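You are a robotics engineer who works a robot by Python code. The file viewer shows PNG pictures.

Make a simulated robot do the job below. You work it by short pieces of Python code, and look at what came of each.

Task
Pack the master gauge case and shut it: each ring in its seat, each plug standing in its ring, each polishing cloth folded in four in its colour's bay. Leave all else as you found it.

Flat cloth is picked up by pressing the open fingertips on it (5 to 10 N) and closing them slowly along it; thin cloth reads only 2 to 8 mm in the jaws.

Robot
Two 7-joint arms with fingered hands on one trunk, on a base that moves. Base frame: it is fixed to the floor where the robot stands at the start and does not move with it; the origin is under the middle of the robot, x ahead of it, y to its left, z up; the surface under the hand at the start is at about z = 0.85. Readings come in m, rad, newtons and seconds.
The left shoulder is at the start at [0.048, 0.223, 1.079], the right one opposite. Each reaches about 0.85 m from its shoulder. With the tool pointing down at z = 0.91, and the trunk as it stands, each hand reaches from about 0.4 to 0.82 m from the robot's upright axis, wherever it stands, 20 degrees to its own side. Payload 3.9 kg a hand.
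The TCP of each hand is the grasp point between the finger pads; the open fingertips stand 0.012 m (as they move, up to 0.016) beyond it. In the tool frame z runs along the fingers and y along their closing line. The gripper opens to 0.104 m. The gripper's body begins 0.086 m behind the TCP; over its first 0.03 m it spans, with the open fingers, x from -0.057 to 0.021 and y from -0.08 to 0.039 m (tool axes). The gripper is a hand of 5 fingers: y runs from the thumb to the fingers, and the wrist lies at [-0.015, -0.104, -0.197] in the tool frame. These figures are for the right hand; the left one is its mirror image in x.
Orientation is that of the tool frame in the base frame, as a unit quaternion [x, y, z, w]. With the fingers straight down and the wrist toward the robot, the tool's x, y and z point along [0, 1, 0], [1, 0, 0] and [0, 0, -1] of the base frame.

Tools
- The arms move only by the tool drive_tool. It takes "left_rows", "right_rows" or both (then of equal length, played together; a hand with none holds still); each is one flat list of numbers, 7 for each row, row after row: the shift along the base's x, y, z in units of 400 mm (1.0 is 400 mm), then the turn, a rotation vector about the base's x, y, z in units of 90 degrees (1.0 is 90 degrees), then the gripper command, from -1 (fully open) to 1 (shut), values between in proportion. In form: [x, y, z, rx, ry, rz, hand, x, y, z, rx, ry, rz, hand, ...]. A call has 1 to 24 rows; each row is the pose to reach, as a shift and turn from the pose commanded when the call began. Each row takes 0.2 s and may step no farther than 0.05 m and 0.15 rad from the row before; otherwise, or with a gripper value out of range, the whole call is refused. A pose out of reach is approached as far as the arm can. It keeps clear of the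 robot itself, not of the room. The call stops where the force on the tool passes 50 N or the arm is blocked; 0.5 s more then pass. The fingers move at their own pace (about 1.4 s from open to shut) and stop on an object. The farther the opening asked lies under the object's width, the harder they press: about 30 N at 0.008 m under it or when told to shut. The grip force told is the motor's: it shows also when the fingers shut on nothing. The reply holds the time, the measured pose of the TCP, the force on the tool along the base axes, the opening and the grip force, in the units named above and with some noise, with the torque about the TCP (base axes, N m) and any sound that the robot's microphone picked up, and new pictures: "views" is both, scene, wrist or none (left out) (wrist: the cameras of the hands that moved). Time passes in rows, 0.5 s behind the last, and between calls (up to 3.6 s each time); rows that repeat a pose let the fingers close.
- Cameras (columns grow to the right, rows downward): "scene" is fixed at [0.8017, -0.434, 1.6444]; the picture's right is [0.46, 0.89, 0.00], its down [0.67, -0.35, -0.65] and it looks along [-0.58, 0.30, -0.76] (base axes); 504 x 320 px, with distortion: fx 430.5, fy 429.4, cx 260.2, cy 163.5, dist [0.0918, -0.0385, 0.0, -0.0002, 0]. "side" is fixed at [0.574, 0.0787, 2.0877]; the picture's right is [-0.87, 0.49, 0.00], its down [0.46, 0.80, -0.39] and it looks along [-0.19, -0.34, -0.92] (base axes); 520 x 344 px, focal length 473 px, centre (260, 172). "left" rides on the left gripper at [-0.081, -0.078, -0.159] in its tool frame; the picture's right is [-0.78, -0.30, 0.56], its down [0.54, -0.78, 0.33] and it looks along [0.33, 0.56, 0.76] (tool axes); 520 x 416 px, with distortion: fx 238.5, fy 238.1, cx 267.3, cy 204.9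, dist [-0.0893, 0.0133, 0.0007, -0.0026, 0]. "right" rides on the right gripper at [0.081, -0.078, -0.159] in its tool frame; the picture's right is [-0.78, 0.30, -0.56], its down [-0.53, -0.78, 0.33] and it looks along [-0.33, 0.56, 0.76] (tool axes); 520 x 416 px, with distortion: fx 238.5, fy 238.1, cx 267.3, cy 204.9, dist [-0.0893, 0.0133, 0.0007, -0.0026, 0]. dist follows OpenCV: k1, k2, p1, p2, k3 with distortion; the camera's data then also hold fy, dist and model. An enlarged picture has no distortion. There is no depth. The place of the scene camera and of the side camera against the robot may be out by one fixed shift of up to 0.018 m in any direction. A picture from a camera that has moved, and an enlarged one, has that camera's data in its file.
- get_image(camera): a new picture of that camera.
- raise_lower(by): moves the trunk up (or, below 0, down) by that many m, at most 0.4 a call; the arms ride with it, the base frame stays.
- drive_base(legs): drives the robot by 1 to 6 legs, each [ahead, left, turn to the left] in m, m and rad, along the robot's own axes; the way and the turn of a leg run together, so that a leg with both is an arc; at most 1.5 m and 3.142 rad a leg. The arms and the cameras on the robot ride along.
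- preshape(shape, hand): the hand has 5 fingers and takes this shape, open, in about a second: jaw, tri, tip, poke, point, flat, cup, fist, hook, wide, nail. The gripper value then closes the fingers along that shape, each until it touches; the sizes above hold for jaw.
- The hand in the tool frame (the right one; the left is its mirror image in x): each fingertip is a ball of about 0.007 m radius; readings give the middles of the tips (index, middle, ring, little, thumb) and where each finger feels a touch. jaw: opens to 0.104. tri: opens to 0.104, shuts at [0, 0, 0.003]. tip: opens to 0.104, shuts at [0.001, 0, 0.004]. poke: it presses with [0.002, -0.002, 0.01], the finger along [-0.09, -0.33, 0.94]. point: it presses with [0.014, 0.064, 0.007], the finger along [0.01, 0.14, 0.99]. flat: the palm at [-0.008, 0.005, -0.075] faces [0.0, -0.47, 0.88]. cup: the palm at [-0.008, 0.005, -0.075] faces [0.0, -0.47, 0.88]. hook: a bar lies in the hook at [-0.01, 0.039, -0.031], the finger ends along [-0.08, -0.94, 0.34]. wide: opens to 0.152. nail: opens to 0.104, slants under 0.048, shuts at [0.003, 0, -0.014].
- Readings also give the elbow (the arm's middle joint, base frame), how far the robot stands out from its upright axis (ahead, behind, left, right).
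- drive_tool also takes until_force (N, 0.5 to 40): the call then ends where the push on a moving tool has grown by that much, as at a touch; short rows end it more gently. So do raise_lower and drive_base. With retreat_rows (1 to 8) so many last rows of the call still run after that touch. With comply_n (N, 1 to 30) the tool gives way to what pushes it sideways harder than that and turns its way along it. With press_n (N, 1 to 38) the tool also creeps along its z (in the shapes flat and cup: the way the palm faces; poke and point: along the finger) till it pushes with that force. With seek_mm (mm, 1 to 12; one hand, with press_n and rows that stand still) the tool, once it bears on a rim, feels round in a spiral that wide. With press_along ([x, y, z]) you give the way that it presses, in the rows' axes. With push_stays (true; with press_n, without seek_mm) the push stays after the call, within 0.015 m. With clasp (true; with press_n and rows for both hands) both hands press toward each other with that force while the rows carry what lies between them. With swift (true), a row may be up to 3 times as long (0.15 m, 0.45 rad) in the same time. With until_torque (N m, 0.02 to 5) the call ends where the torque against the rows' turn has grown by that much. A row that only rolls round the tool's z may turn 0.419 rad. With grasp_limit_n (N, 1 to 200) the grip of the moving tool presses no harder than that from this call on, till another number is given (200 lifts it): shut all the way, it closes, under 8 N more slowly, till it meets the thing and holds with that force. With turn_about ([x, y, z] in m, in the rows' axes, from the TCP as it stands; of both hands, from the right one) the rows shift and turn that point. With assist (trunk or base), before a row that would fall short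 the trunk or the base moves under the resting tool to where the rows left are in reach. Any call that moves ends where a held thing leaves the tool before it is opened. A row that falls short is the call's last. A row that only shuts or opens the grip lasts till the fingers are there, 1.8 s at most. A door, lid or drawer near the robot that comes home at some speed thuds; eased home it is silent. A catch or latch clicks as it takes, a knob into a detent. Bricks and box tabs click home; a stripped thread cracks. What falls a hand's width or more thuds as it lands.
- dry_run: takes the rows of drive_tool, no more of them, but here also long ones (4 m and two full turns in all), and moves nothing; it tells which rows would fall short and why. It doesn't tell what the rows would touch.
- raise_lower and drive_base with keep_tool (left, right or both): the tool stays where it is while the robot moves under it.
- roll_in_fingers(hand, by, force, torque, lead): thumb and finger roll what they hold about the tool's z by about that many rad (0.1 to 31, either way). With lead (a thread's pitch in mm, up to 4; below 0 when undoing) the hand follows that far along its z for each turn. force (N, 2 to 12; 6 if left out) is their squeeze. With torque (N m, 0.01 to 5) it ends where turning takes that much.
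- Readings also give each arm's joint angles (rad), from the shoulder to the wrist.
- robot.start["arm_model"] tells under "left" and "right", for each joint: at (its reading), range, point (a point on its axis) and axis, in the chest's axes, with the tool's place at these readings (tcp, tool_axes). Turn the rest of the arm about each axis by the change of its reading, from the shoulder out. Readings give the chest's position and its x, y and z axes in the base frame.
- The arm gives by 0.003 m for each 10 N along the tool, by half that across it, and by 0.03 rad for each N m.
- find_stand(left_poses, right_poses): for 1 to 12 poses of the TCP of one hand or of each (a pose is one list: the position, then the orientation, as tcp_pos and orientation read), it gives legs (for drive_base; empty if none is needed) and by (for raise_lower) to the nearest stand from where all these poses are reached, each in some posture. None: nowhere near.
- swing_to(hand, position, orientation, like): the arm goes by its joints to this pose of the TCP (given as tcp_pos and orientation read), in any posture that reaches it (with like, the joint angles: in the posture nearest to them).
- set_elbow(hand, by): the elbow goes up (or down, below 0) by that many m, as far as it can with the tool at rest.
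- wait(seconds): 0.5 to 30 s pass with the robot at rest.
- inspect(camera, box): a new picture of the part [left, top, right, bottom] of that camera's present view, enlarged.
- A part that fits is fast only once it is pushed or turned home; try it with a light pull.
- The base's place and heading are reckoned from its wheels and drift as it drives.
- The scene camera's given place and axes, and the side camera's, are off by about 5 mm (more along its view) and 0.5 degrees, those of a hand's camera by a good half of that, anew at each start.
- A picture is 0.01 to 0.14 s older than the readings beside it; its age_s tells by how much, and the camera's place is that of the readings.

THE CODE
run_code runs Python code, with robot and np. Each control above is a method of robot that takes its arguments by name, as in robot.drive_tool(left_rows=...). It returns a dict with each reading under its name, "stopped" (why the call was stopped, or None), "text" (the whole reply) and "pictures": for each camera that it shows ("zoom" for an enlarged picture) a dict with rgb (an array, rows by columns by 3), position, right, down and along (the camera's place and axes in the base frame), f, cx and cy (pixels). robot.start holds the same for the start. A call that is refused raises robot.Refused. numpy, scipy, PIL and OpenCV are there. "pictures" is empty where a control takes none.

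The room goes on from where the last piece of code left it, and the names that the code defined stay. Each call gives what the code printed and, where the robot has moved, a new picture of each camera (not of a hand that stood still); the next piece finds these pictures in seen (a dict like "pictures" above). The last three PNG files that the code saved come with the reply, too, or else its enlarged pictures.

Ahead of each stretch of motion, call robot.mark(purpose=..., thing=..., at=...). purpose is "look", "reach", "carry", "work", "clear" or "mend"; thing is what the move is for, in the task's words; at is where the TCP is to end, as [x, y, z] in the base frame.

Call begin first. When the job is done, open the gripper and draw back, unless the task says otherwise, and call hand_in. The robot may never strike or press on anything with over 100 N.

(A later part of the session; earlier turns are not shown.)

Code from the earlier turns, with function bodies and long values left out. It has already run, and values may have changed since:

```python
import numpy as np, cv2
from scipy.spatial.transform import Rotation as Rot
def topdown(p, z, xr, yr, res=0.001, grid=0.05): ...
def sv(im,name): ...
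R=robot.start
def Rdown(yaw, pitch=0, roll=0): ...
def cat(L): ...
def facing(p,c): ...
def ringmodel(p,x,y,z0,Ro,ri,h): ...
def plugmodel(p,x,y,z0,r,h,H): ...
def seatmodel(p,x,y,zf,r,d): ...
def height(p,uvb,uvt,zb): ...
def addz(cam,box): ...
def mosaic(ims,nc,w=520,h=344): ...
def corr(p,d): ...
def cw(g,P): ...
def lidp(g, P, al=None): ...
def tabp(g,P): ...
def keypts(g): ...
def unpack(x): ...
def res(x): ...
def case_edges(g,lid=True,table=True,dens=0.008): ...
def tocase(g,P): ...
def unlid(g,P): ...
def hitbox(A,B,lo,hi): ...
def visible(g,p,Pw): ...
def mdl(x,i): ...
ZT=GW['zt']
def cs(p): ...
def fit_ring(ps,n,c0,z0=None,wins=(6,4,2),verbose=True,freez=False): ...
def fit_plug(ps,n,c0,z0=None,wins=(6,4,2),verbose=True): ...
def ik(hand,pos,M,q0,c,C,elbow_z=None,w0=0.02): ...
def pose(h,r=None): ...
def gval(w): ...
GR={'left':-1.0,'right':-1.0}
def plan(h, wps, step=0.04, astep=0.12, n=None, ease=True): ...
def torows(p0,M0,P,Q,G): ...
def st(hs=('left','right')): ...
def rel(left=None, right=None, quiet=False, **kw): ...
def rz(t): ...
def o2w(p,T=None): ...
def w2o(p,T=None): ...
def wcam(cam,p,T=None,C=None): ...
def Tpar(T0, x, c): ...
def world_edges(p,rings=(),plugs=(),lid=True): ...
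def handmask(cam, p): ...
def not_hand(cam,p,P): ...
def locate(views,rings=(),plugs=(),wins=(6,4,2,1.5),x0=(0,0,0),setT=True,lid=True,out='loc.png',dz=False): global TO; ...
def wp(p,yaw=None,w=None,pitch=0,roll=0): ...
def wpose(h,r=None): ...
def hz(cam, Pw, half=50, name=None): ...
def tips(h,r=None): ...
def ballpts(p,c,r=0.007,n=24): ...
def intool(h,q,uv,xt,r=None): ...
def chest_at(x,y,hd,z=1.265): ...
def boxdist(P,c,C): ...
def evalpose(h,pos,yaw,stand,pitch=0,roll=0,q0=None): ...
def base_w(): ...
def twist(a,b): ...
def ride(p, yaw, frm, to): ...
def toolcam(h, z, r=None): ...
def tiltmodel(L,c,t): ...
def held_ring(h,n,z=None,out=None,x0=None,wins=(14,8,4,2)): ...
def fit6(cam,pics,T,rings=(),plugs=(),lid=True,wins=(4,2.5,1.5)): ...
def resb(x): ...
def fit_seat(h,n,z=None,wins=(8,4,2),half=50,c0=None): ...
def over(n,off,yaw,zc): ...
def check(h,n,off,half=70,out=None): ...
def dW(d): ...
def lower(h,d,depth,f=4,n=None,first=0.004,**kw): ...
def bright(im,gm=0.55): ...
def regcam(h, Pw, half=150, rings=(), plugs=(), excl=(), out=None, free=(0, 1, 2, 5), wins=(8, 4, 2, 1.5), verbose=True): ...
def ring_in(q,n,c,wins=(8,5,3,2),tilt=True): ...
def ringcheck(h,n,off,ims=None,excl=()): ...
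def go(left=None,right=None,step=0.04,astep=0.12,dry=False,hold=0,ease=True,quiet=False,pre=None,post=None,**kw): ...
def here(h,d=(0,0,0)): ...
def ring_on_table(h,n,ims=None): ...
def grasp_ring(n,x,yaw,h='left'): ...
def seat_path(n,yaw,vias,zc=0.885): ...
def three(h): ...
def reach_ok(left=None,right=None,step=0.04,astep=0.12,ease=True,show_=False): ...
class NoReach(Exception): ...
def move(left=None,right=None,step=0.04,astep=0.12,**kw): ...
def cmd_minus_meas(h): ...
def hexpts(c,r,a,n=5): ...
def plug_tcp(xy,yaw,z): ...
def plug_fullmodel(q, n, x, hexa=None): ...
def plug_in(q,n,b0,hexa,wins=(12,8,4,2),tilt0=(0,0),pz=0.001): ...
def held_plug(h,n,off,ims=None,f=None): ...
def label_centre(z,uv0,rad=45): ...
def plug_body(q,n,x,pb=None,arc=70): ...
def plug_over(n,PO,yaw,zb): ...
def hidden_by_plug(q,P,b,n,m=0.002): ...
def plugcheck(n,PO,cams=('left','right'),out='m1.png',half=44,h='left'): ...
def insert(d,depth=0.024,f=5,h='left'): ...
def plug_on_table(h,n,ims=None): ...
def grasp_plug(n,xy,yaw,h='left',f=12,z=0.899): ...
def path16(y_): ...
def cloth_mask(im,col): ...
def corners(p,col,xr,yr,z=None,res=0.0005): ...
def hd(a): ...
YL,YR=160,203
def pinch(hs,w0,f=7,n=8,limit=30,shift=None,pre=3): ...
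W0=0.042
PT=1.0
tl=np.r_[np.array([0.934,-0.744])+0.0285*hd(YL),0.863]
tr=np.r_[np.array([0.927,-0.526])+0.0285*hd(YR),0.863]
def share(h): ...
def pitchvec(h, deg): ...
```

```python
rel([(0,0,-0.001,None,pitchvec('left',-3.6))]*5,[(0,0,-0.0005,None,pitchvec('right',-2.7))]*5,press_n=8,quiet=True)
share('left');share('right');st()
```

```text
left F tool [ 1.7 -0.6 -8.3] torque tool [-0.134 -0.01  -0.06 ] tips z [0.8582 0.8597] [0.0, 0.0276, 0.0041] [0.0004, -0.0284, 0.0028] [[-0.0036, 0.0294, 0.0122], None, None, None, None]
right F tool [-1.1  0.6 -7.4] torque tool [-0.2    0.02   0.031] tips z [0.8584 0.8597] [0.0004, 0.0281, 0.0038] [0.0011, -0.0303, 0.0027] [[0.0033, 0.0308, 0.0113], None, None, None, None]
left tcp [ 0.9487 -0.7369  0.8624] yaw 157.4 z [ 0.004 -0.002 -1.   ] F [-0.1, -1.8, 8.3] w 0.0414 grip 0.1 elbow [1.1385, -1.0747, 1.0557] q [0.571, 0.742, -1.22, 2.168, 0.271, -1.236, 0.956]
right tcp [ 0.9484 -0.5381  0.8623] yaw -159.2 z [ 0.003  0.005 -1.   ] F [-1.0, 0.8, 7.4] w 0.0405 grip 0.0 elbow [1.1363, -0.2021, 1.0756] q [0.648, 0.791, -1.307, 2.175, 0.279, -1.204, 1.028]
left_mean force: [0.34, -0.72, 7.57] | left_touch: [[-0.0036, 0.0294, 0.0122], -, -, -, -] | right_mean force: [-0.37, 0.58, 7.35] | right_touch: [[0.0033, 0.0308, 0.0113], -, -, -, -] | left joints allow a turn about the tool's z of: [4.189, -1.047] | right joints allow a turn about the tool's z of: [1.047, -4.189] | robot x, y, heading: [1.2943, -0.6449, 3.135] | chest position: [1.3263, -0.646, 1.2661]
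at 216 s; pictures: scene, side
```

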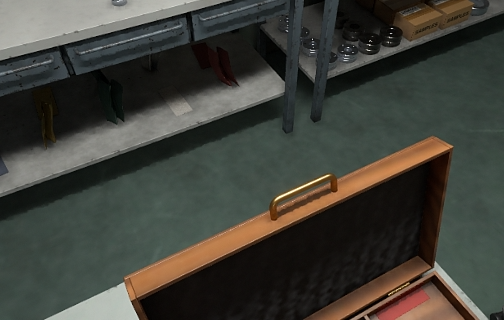

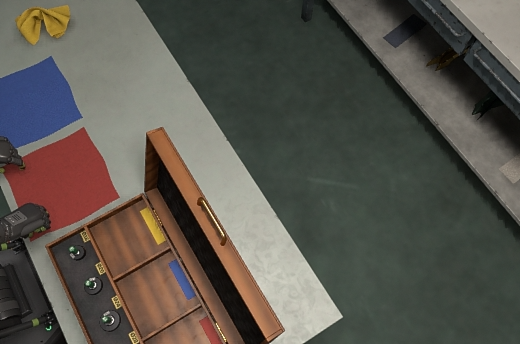

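```python
vl,vr=pitchvec('left',0.3),pitchvec('right',0.42)
ws=[0.042,0.042,0.038,0.034,0.030,0.026,0.022,0.022,0.022]
rel([(0,0,0,gval(w),vl) for w in ws],[(0,0,0,gval(w),vr) for w in ws],press_n=9,quiet=True)
share('left');share('right');st()
sv(mosaic([bright(hz(c,wpose(h)[0],hf)['rgb'],.75) for c,h,hf in(('left','left',70),('right','right',70),('right','left',50),('left','right',50))],2,h=417),'m1.png')
```

```text
left F tool [-0.4  0.5 -8.6] torque tool [ 0.055 -0.023  0.02 ] tips z [0.859 0.86 ] [-0.0007, 0.0099, 0.0015] [-0.0009, -0.0081, 0.0007] [[-0.0046, 0.0114, 0.0112], None, None, None, None]
right F tool [  1.1  -1.1 -10.6] torque tool [0.017 0.039 0.01 ] tips z [0.8594 0.8595] [0.0014, 0.0099, 0.0014] [0.0014, -0.0081, 0.0013] [[0.0043, 0.0106, 0.0113], None, None, None, None]
left tcp [ 0.949  -0.7353  0.8606] yaw 157.4 z [ 0.011 -0.002 -1.   ] F [-0.4, 0.6, 8.6] w 0.0137 grip 0.8 elbow [1.1376, -1.0732, 1.0534] q [0.571, 0.738, -1.22, 2.162, 0.276, -1.232, 0.953]
right tcp [ 0.9497 -0.5399  0.8608] yaw -159.1 z [-0.001 -0.004 -1.   ] F [1.4, -0.6, 10.6] w 0.0134 grip 0.2 elbow [1.1394, -0.2005, 1.0723] q [0.641, 0.791, -1.306, 2.171, 0.272, -1.189, 1.028]
left_mean force: [0.33, 0.59, 8.77] | left_touch: [[-0.0046, 0.0114, 0.0112], -, -, -, -] | right_mean force: [-0.1, -0.65, 8.73] | right_touch: [[0.0043, 0.0106, 0.0113], -, -, -, -] | left joints allow a turn about the tool's z of: [4.189, -1.047] | right joints allow a turn about the tool's z of: [1.047, -4.189] | robot x, y, heading: [1.2944, -0.6449, 3.135] | chest position: [1.3267, -0.6463, 1.2658]
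at 220 s; pictures: scene, right, left, side, m1.png
```

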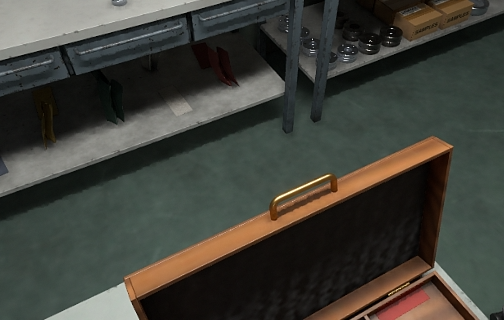

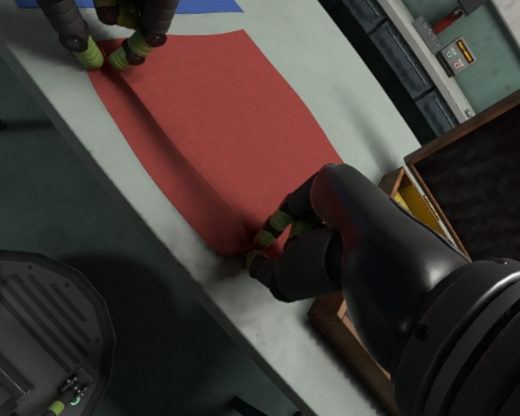

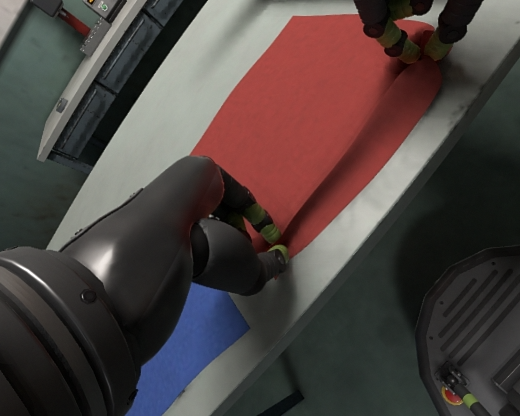

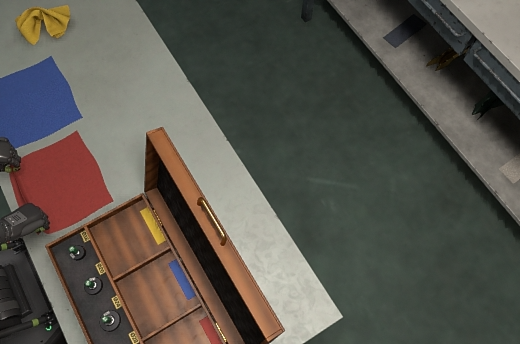

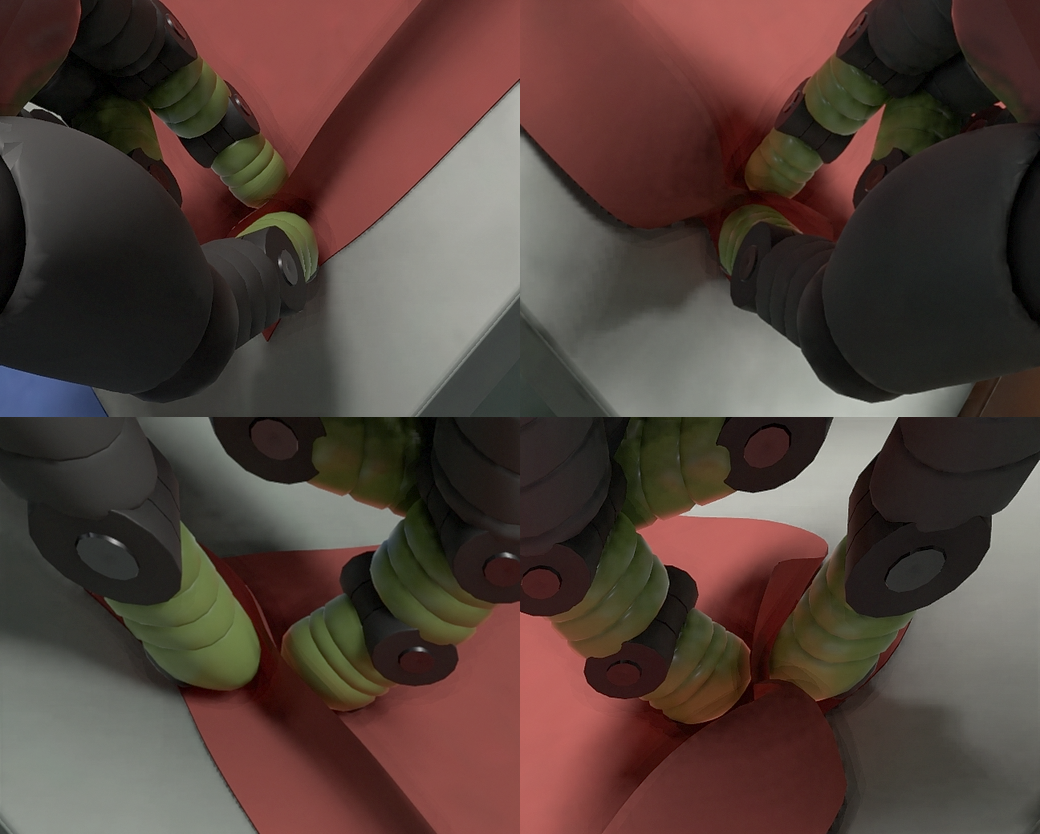

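```python
rel([(0,0,0,gval(0.012)),(0,0,0,gval(0.004)),(0,0,0,1.0)],[(0,0,0,gval(0.012)),(0,0,0,gval(0.004)),(0,0,0,1.0)],press_n=5,grasp_limit_n=20,quiet=True)
share('left');share('right');st()
PP=robot.get_image(camera='side')['pictures']['side'];zs=hz('side',[0.74,-0.64,0.85],80);print(corners(wcam('side',zs),'red',(0.6,1.0),(-0.79,-0.47)))
sv(mosaic([bright(hz(c,wpose(h)[0],hf)['rgb'],.75) for c,h,hf in(('left','left',60),('right','right',60),('right','left',44),('left','right',44))],2,h=417),'m1.png')
```

```text
left F tool [-1.2  1.3 -4.4] torque tool [-0.065 -0.027 -0.01 ] tips z [0.8593 0.8589] [-0.0021, 0.0077, 0.0013] [-0.0004, -0.0062, 0.0019] [[-0.0035, 0.0084, 0.0104], None, None, None, None]
right F tool [ 1.9  0.2 -6.3] torque tool [-0.054  0.001 -0.01 ] tips z [0.8592 0.8602] [0.0015, 0.0081, 0.0018] [0.0016, -0.0064, 0.0008] [[0.0039, 0.0091, 0.0114], None, None, None, None]
left tcp [ 0.949  -0.7356  0.8607] yaw 157.4 z [ 0.011 -0.002 -1.   ] F [-0.8, 1.6, 4.4] w 0.0065 grip 20.2 elbow [1.1376, -1.0732, 1.0534] q [0.571, 0.738, -1.22, 2.166, 0.274, -1.236, 0.955]
right tcp [ 0.95   -0.5395  0.861 ] yaw -159.1 z [ 0.002 -0.001 -1.   ] F [0.5, -1.8, 6.3] w 0.0097 grip 20.0 elbow [1.1394, -0.2005, 1.0723] q [0.641, 0.791, -1.304, 2.175, 0.274, -1.196, 1.028]
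left_mean force: [-0.21, 0.88, 5.78] | left_touch: [[-0.0035, 0.0084, 0.0104], -, -, -, -] | right_mean force: [-0.35, -0.84, 6.48] | right_touch: [[0.0039, 0.0091, 0.0114], -, -, -, -] | left joints allow a turn about the tool's z of: [4.189, -1.047] | right joints allow a turn about the tool's z of: [1.047, -4.189] | robot x, y, heading: [1.2943, -0.6449, 3.135] | chest position: [1.3257, -0.6449, 1.266]
{'near+': array([ 0.8815, -0.5405]), 'near-': array([ 0.9275, -0.7325]), 'far+': array([ 0.7005, -0.5065]), 'far-': array([ 0.7095, -0.764 ])}
at 224 s; pictures: scene, right, left, side, m1.png
```

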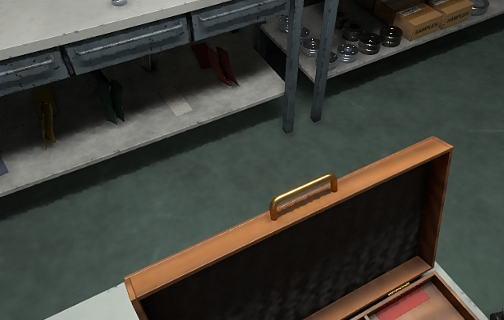

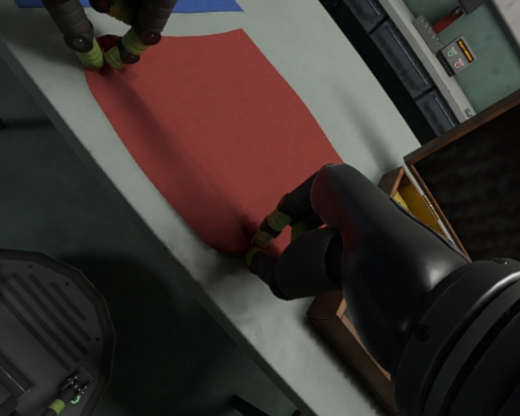

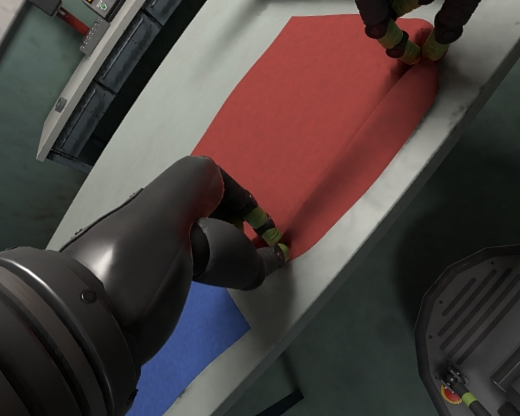

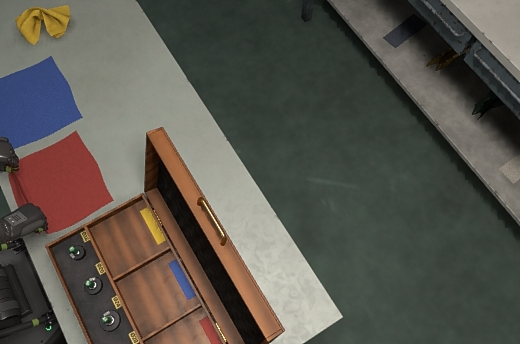

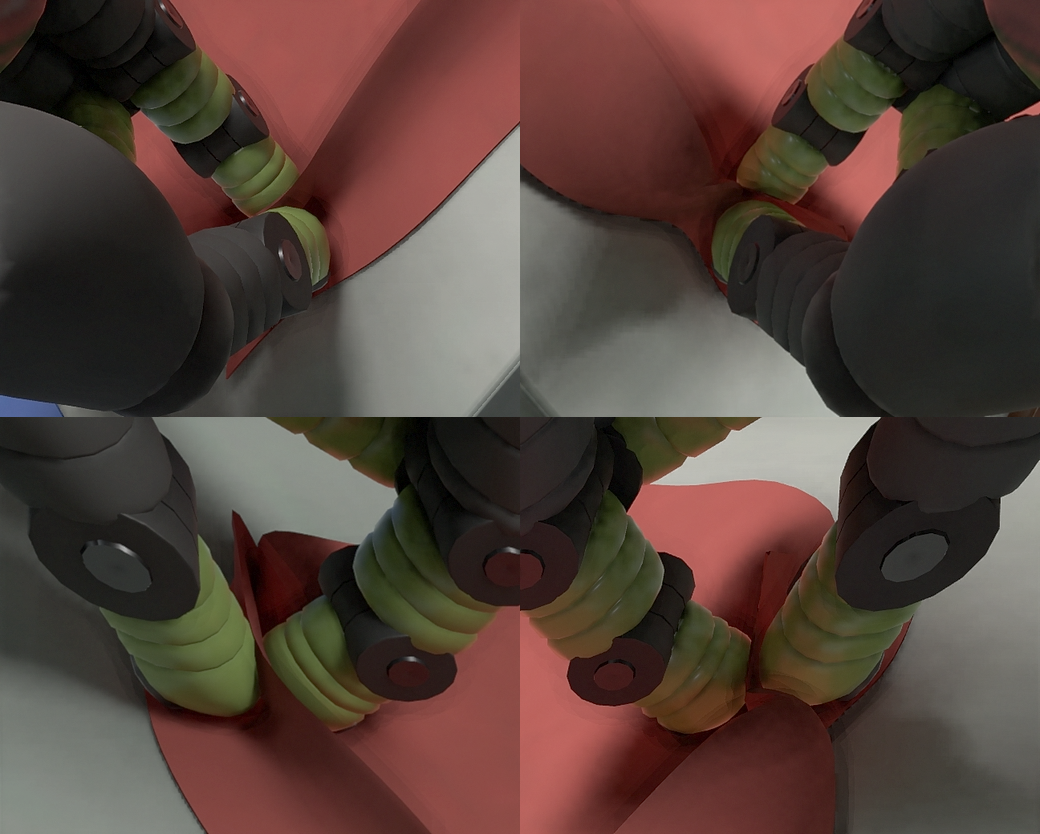

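```python
robot.mark(purpose='work',thing='red polishing cloth (first fold)',at=w2o([0.755,-0.536,0.872]).tolist())
pl0,pr0=wpose('left')[0],wpose('right')[0];print(pl0,pr0)
arc1=[(-0.003,0.016),(-0.025,0.045),(-0.07,0.064)]
go([wp(pl0+[a,0,b],YL) for a,b in arc1],[wp(pr0+[a,0,b],YR) for a,b in arc1],step=0.016)
sv(mosaic([bright(hz(c,wpose(h)[0],hf)['rgb'],.75) for c,h,hf in(('left','left',110),('right','right',110),('right','left',80),('left','right',80))],2,h=417),'m1.png')
```

```text
[ 0.90855807 -0.73222349  0.8607    ] [ 0.90137433 -0.53625256  0.861     ]
left tcp [ 0.8765 -0.7321  0.9233] yaw 157.3 z [ 0.005  0.003 -1.   ] F [0.2, 2.4, 0.9] w 0.0044 grip 19.9 elbow [1.094, -1.0607, 1.0789] q [0.757, 0.679, -1.108, 2.07, 0.52, -1.299, 0.826]
right tcp [ 0.8766 -0.5361  0.9247] yaw -159.6 z [ 0.006 -0.002 -1.   ] F [0.9, 0.1, 0.0] w 0.0073 grip 20.2 elbow [1.1003, -0.2132, 1.1006] q [0.826, 0.747, -1.189, 2.082, 0.548, -1.25, 0.888]
left joints allow a turn about the tool's z of: [3.84, -0.873] | right joints allow a turn about the tool's z of: [1.92, -3.84] | robot x, y, heading: [1.2943, -0.6449, 3.135] | chest position: [1.3237, -0.6461, 1.2667]
at 227 s; pictures: scene, right, left, side, m1.png
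```

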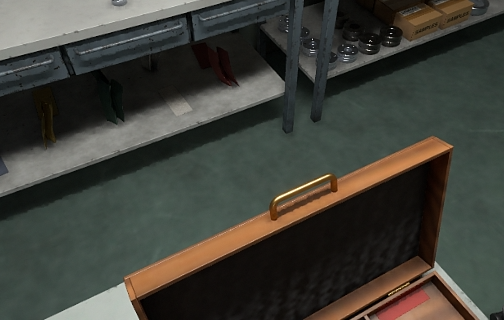

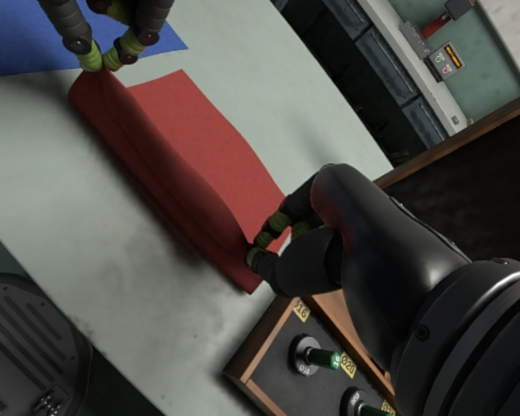

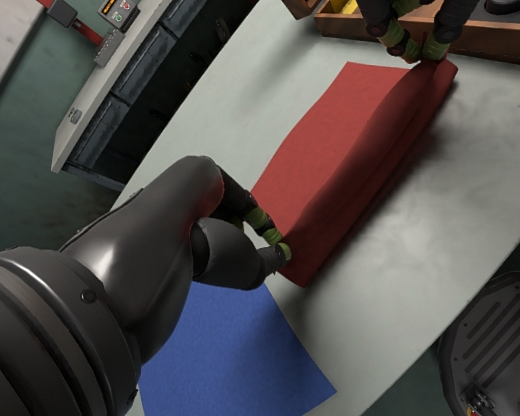

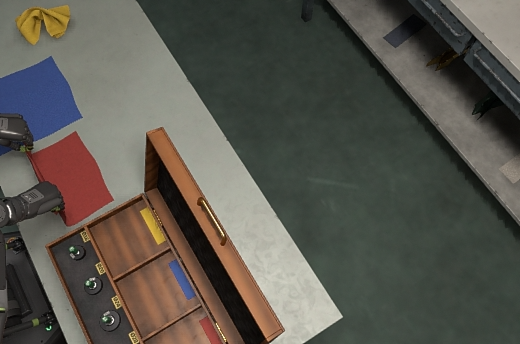

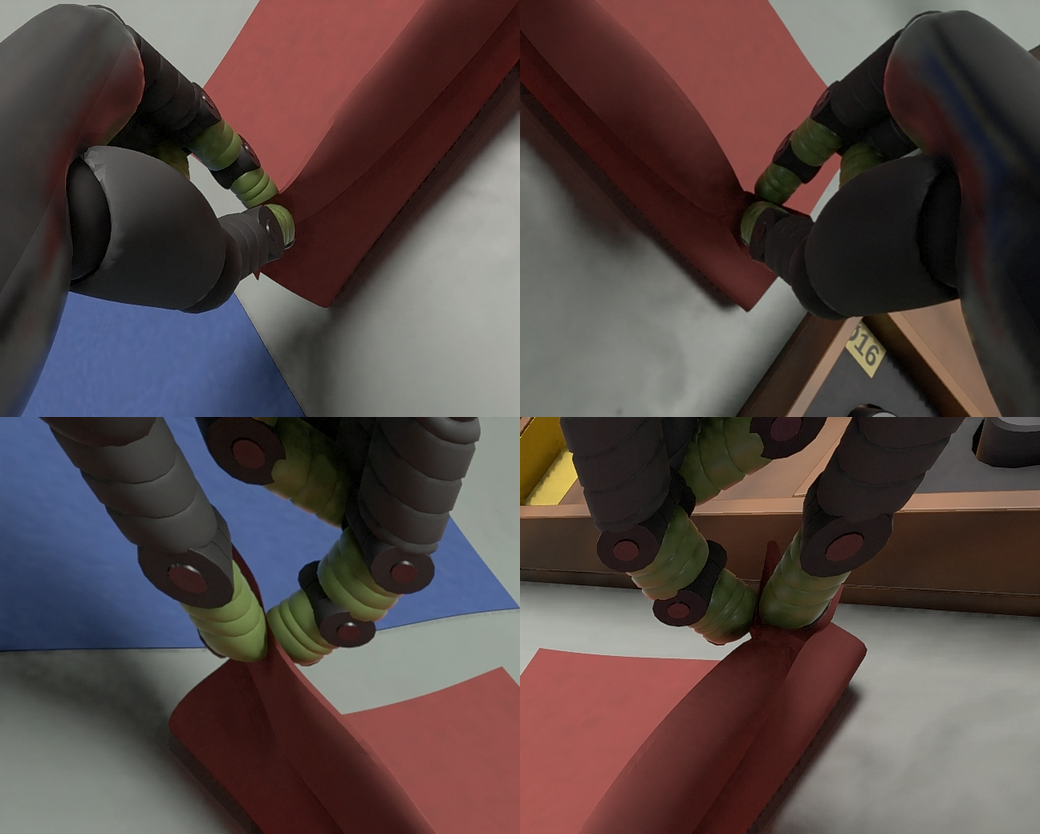

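```python
arc2=[(-0.112,0.050),(-0.140,0.024),(-0.150,0.009)]
go([wp(pl0+[a,0,b],YL) for a,b in arc2],[wp(pr0+[a,0,b],YR) for a,b in arc2],step=0.016)
def cloth_views(Pw,half=70,out='m1.png',cams=(('left',130),('right',130))):
    zs=hz('side',Pw,half);ims=[bright(zs['rgb'],.75)]+[bright(hz(c,Pw,hf)['rgb'],.75) for c,hf in cams]
    sv(mosaic(ims,len(ims),h=417),out);return zs
zs=cloth_views([0.77,-0.635,0.86]);print(corners(wcam('side',zs),'red',(0.6,1.0),(-0.79,-0.47)))
```

```text
left tcp [ 0.8007 -0.7298  0.8704] yaw 158.0 z [-0.001 -0.006 -1.   ] F [-0.1, 0.3, 0.5] w 0.0044 grip 20.0 elbow [1.0726, -1.0277, 1.0674] q [0.792, 0.565, -1.14, 1.703, 0.532, -1.087, 0.698]
right tcp [ 0.8025 -0.5334  0.8708] yaw -159.0 z [-0.005  0.003 -1.   ] F [0.6, -0.5, 1.5] w 0.0073 grip 19.3 elbow [1.0802, -0.239, 1.092] q [0.848, 0.635, -1.222, 1.719, 0.572, -1.028, 0.74]
left joints allow a turn about the tool's z of: [2.443, -1.571] | right joints allow a turn about the tool's z of: [1.571, -2.618] | robot x, y, heading: [1.2944, -0.6449, 3.135] | chest position: [1.3236, -0.6462, 1.2666]
{'near+': array([ 0.8145, -0.5085]), 'near-': array([ 0.839, -0.759]), 'far+': array([ 0.696 , -0.5075]), 'far-': array([ 0.7145, -0.7635])}
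at 233 s; pictures: scene, right, left, side, m1.png
```

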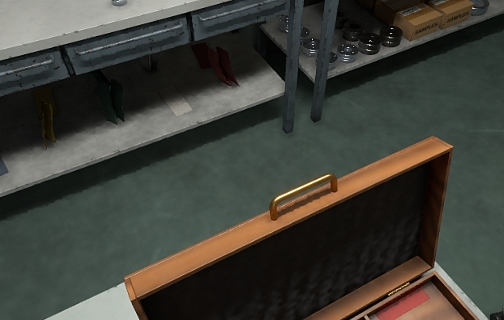

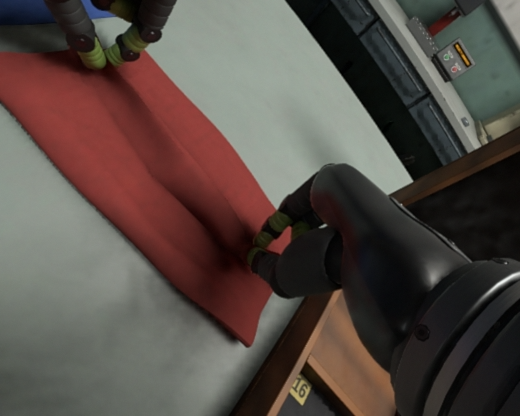

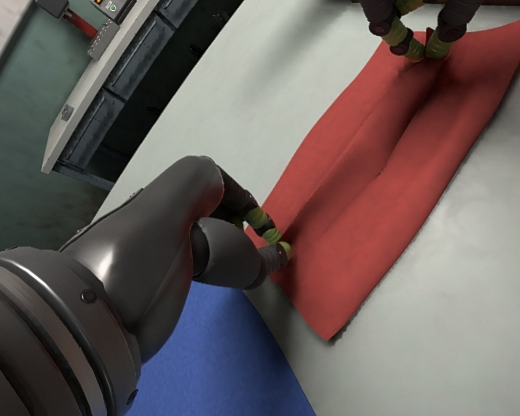

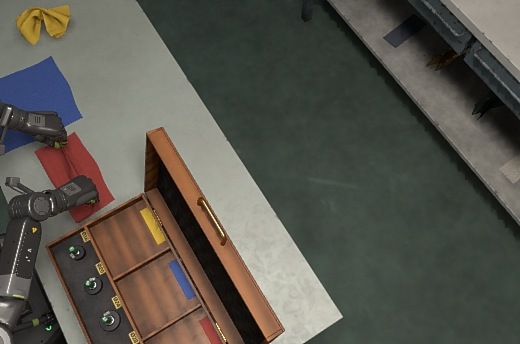

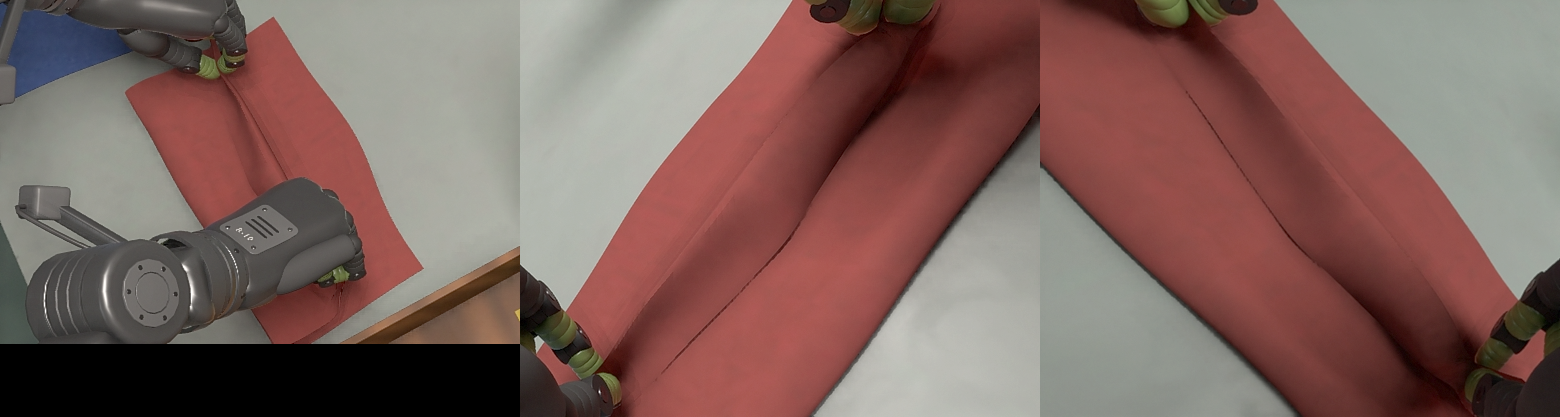

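```python
robot.mark(purpose='clear',thing='red polishing cloth',at=w2o(here('right',(-0.02,0,0.06))).tolist())
o=lambda a,b:tuple(dW([a,0,b]))
rows=[o(0,0)+(gval(0.014),),o(-0.008,0.001)+(gval(0.026),),o(-0.016,0.004)+(gval(0.036),),o(-0.024,0.012)+(gval(0.042),),o(-0.028,0.03)+(gval(0.042),),o(-0.02,0.06)+(gval(0.042),)]
rel(rows,rows)
zs=cloth_views([0.77,-0.635,0.86]);print(corners(wcam('side',zs),'red',(0.6,1.0),(-0.79,-0.47)))
```

```text
left tcp [ 0.781  -0.7288  0.9304] yaw 158.1 z [-0.001 -0.006 -1.   ] F [-0.1, -0.4, 0.3] w 0.041 grip 0.1 elbow [1.051, -1.0247, 1.0991] q [0.902, 0.555, -1.093, 1.723, 0.642, -1.199, 0.656]
right tcp [ 0.7819 -0.5337  0.9298] yaw -159.0 z [-0.005  0.003 -1.   ] F [-0.2, -0.9, -1.0] w 0.0404 grip 0.1 elbow [1.0598, -0.2414, 1.118] q [0.969, 0.635, -1.192, 1.738, 0.696, -1.121, 0.7]
left joints allow a turn about the tool's z of: [2.269, -2.793] | right joints allow a turn about the tool's z of: [2.793, -2.443] | robot x, y, heading: [1.2944, -0.6449, 3.135] | chest position: [1.3235, -0.6461, 1.2664]
{'near+': array([ 0.8155, -0.509 ]), 'near-': array([ 0.839, -0.759]), 'far+': array([ 0.696, -0.507]), 'far-': array([ 0.715 , -0.7635])}
at 235 s; pictures: scene, right, left, side, m1.png
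```

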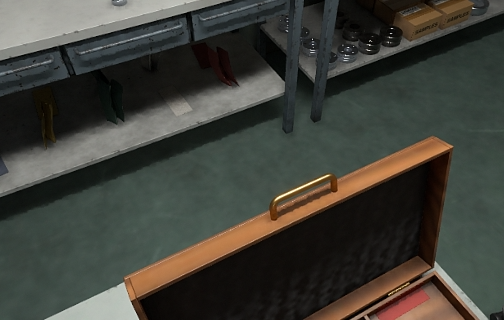

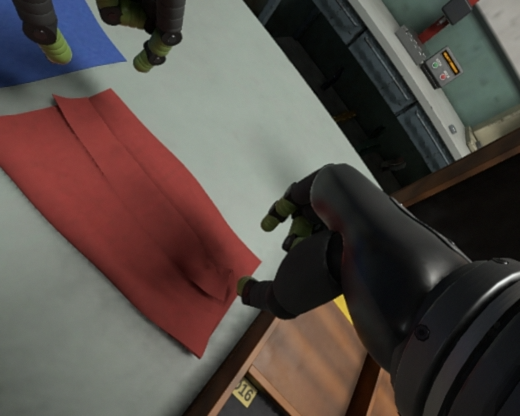

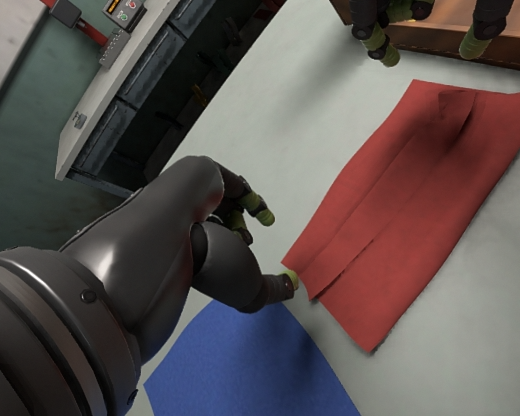

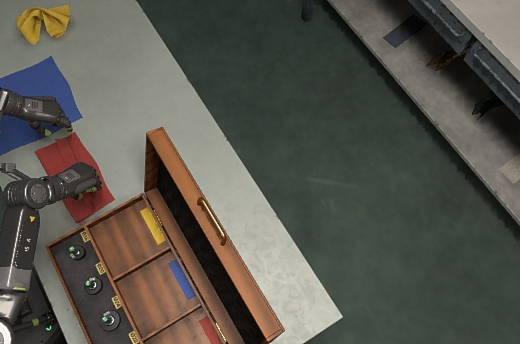

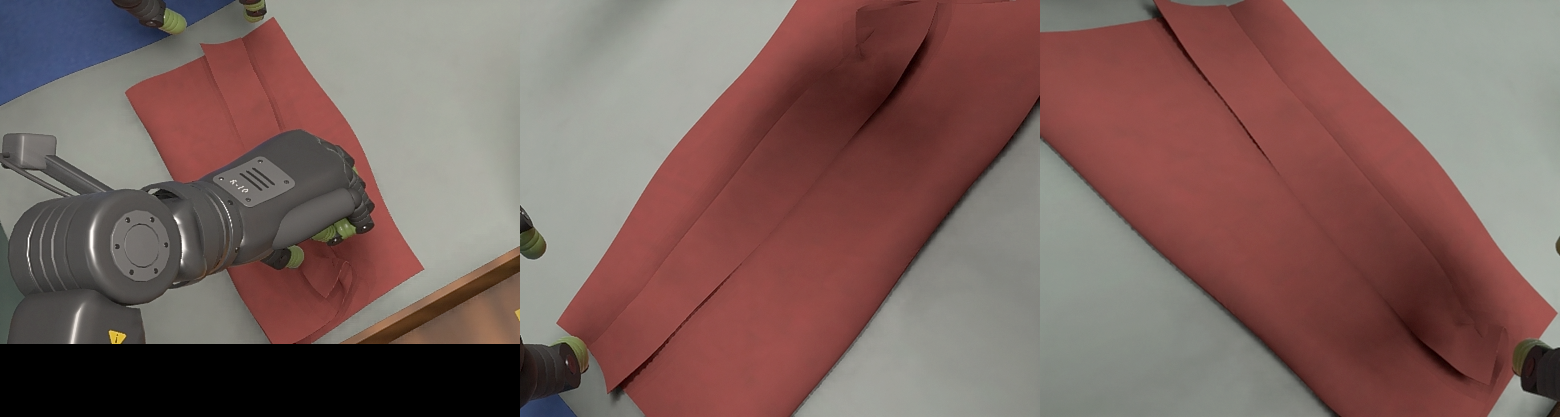

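```python
V={}
for nm,c,P_,hf in(('a','left',[0.76,-0.535,0.855],44),('b','right',[0.76,-0.535,0.855],60),('c','side',[0.76,-0.535,0.855],30),('d','right',[0.765,-0.75,0.855],44),('e','left',[0.765,-0.75,0.855],60),('f','side',[0.765,-0.75,0.855],30)):
    V[nm]=wcam(c,hz(c,P_,hf))
def enh(im):
    im=np.asarray(im).astype(float);g_=im[...,0]
    lab=cv2.cvtColor(im.astype(np.uint8),cv2.COLOR_RGB2LAB);lab[...,0]=cv2.createCLAHE(4.0,(4,4)).apply(lab[...,0]);return cv2.cvtColor(lab,cv2.COLOR_LAB2RGB)
sv(mosaic([enh(V[k]['rgb']) for k in 'abcdef'],3,h=417),'m1.png')
PP={h:wcam(h,robot.get_image(camera=h)['pictures'][h]) for h in('left','right')}
sv(np.hstack([enh(topdown(PP[h],ZT+0.004,(0.66,0.88),(-0.80,-0.47),0.00045,0.02)) for h in PP]),'m2.png')
```

```text
at 235 s; pictures: m1.png, m2.png
```

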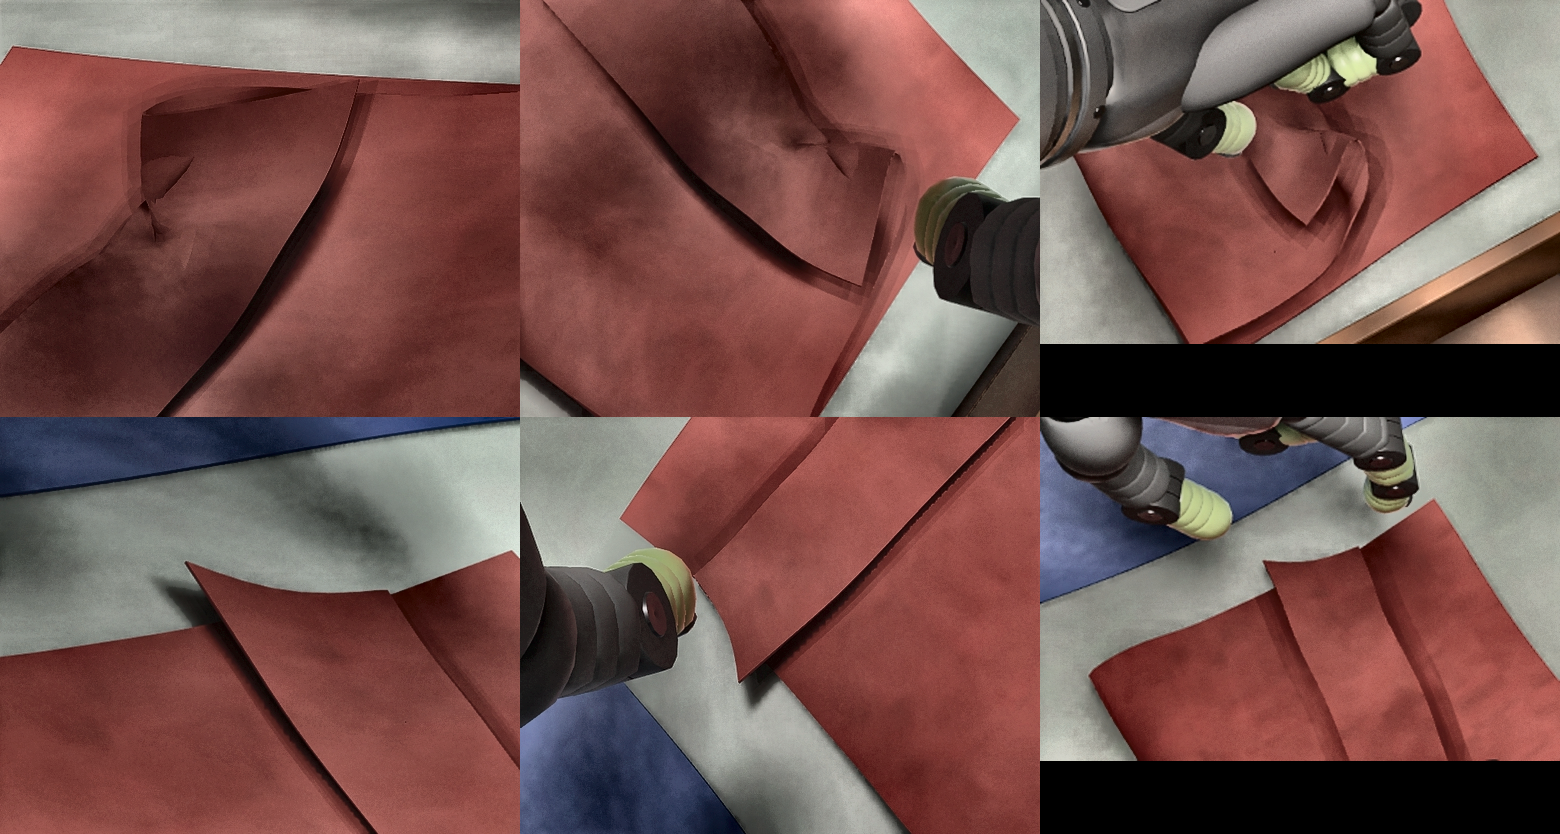

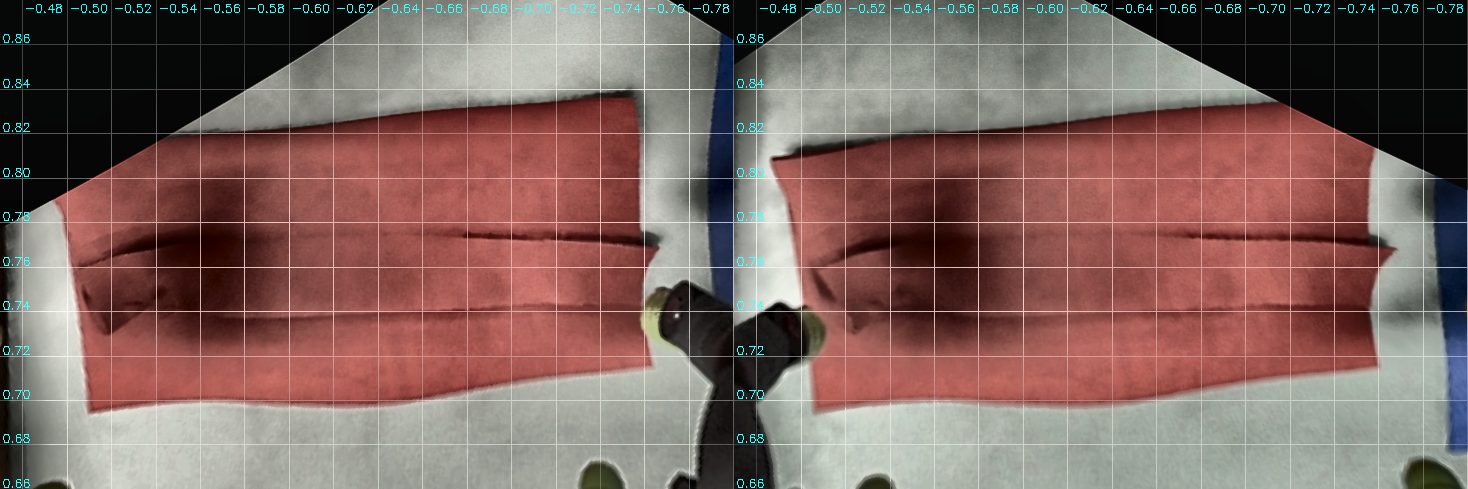

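```python
def at_tip(h,P,yaw,w,pitch,which=0):
    # TCP such that the middle of the index (0) or thumb (4) tip is at P
    y=(w/2+0.007)*(1 if which==0 else -1.03);return np.array(P,float)-Rdown(yaw,pitch)@np.array([0,y,0.004 if which==0 else 0.0028])
WS=0.03
tl=at_tip('left',[0.766,-0.735,0.8635],YL+8,WS,-10);tr=at_tip('right',[0.763,-0.537,0.8635],YR-8,WS,-10)
robot.mark(purpose='mend',thing='red polishing cloth (hem)',at=w2o(tr).tolist())
move([wp(tl+[0.003,0,0.02],YL+8,WS,pitch=-10),wp(tl,YL+8,WS,pitch=-10)],[wp(tr+[0.003,0,0.02],YR-8,WS,pitch=-10),wp(tr,YR-8,WS,pitch=-10)],step=0.02,quiet=True)
print(tips('left')[[0,4]].round(4),tips('right')[[0,4]].round(4))
rows=[o(0,0)]*3+[o(-0.005*k,0) for k in range(1,6)]
rel(rows,rows,press_n=2);share('left');share('right')
def maps(xr,yr,z=None,cams=('left','right'),res=0.00045,out='m2.png'):
    PP={h:wcam(h,robot.get_image(camera=h)['pictures'][h]) if h!='side' else wcam(h,hz(h,[np.mean(xr),np.mean(yr),ZT],75)) for h in cams}
    sv(np.hstack([enh(topdown(PP[h],ZT+0.004 if z is None else z,xr,yr,res,0.02)) for h in PP]),out);return PP
maps((0.64,0.88),(-0.80,-0.47));
```

```text
[[ 0.765  -0.7338  0.8621]
 [ 0.8085 -0.7438  0.8719]] [[ 0.7637 -0.5348  0.8636]
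 [ 0.8053 -0.5246  0.8722]]
left tcp [ 0.802  -0.7367  0.8667] yaw 165.4 z [ 0.165 -0.044 -0.985] F [0.0, 0.3, 4.0] w 0.0298 grip 0.1 elbow [1.0562, -1.0068, 1.0781] q [0.846, 0.496, -1.131, 1.602, 0.634, -1.264, 0.744]
right tcp [ 0.8085 -0.5269  0.8667] yaw -167.6 z [ 0.169  0.033 -0.985] F [0.6, 0.5, 2.4] w 0.0305 grip 0.0 elbow [1.0639, -0.2615, 1.094] q [0.895, 0.569, -1.211, 1.634, 0.681, -1.216, 0.799]
left joints allow a turn about the tool's z of: [1.92, -2.269] | right joints allow a turn about the tool's z of: [2.269, -2.094] | robot x, y, heading: [1.2944, -0.6449, 3.135] | chest position: [1.3239, -0.6461, 1.2667]
left F tool [-0.3 -0.6 -4. ] torque tool [-0.042 -0.035  0.036] tips z [0.8588 0.8673] [-0.0001, 0.0212, 0.0043] [0.0002, -0.0234, 0.0034] None
right F tool [-0.3 -1.1 -2.2] torque tool [-0.033 -0.043 -0.023] tips z [0.8595 0.8681] [-0.0006, 0.0209, 0.0036] [0.0002, -0.0228, 0.0026] None
at 239 s; pictures: scene, right, left, side, m2.png
```

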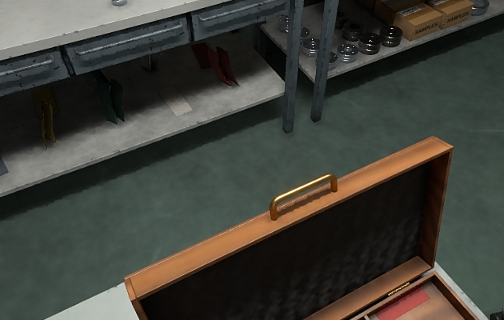

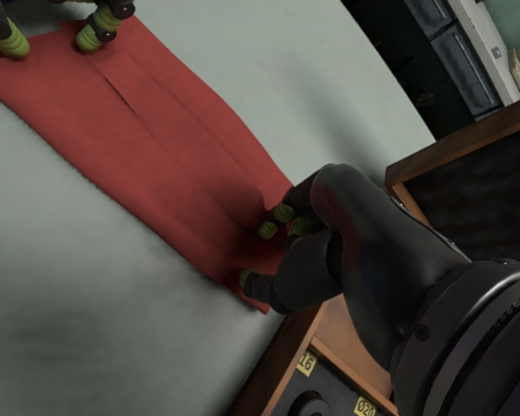

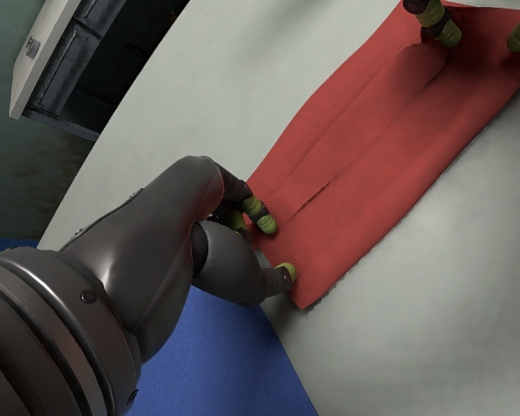

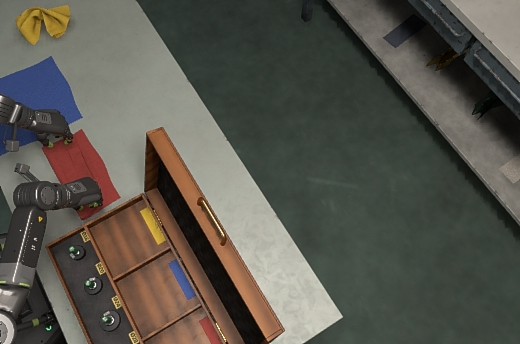

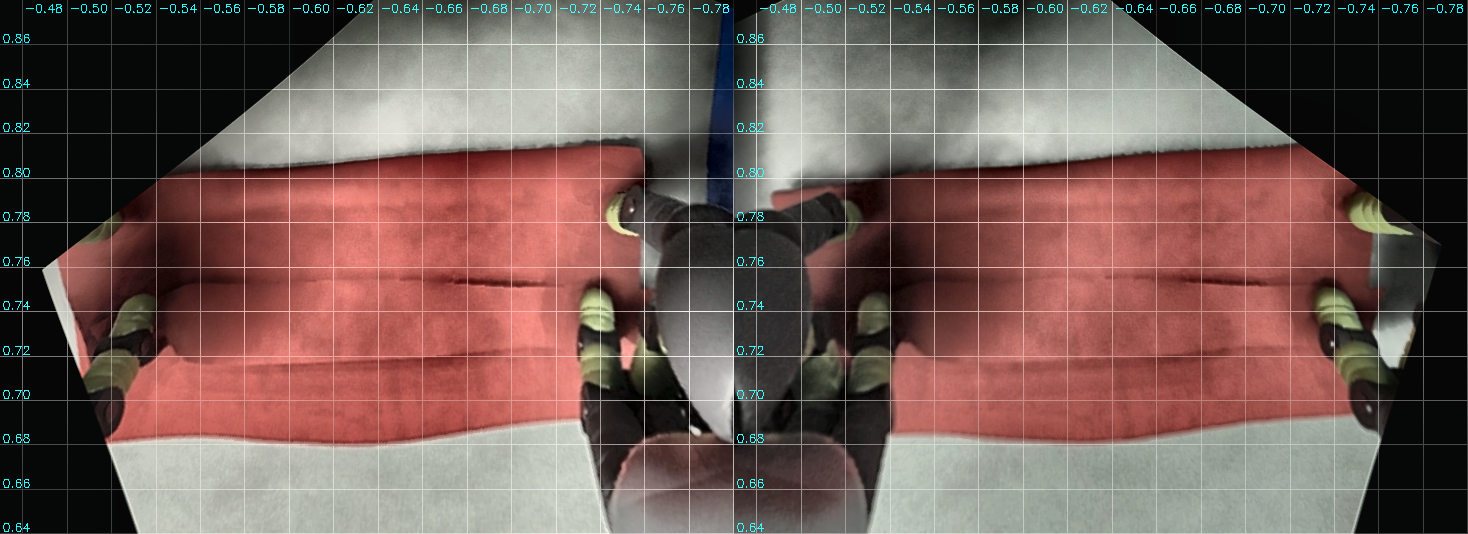

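```python
def pitch_of(h):
    p,M=pose(h);return np.degrees(np.arcsin(M[2,1]))
def pivot_rows(h,dp,n,which=0):
    p,M=pose(h);r=M@np.array(R[h+'_fingertips'][which]);v=pitchvec(h,dp);rows=[]
    for k in range(1,n+1):
        vv=v*k/n;s=r-Rot.from_rotvec(vv).apply(r);rows.append((s[0],s[1],s[2],None,vv))
    return rows
print(pitch_of('left'),pitch_of('right'))
rl=pivot_rows('left',-0.2-pitch_of('left'),3);rr_=pivot_rows('right',-0.2-pitch_of('right'),3)
rel(rl+[rl[-1]]*3,rr_+[rr_[-1]]*3,press_n=9,quiet=True);share('left');share('right');print(pitch_of('left'),pitch_of('right'))
```

```text
-9.825528632703104 -9.93232767440409
left F tool [-0.3 -1.5 -9.1] torque tool [-0.09   0.013 -0.01 ] tips z [0.8592 0.8595] [-0.0001, 0.0218, 0.0039] [0.0002, -0.0234, 0.0034] None
right F tool [-0.8 -1.  -8.1] torque tool [-0.092  0.     0.   ] tips z [0.8587 0.8601] [0.0002, 0.0215, 0.004] [0.0002, -0.0228, 0.0026] None
0.3420834807018026 -0.0893567004674451
at 241 s; pictures: scene, right, left, side
```

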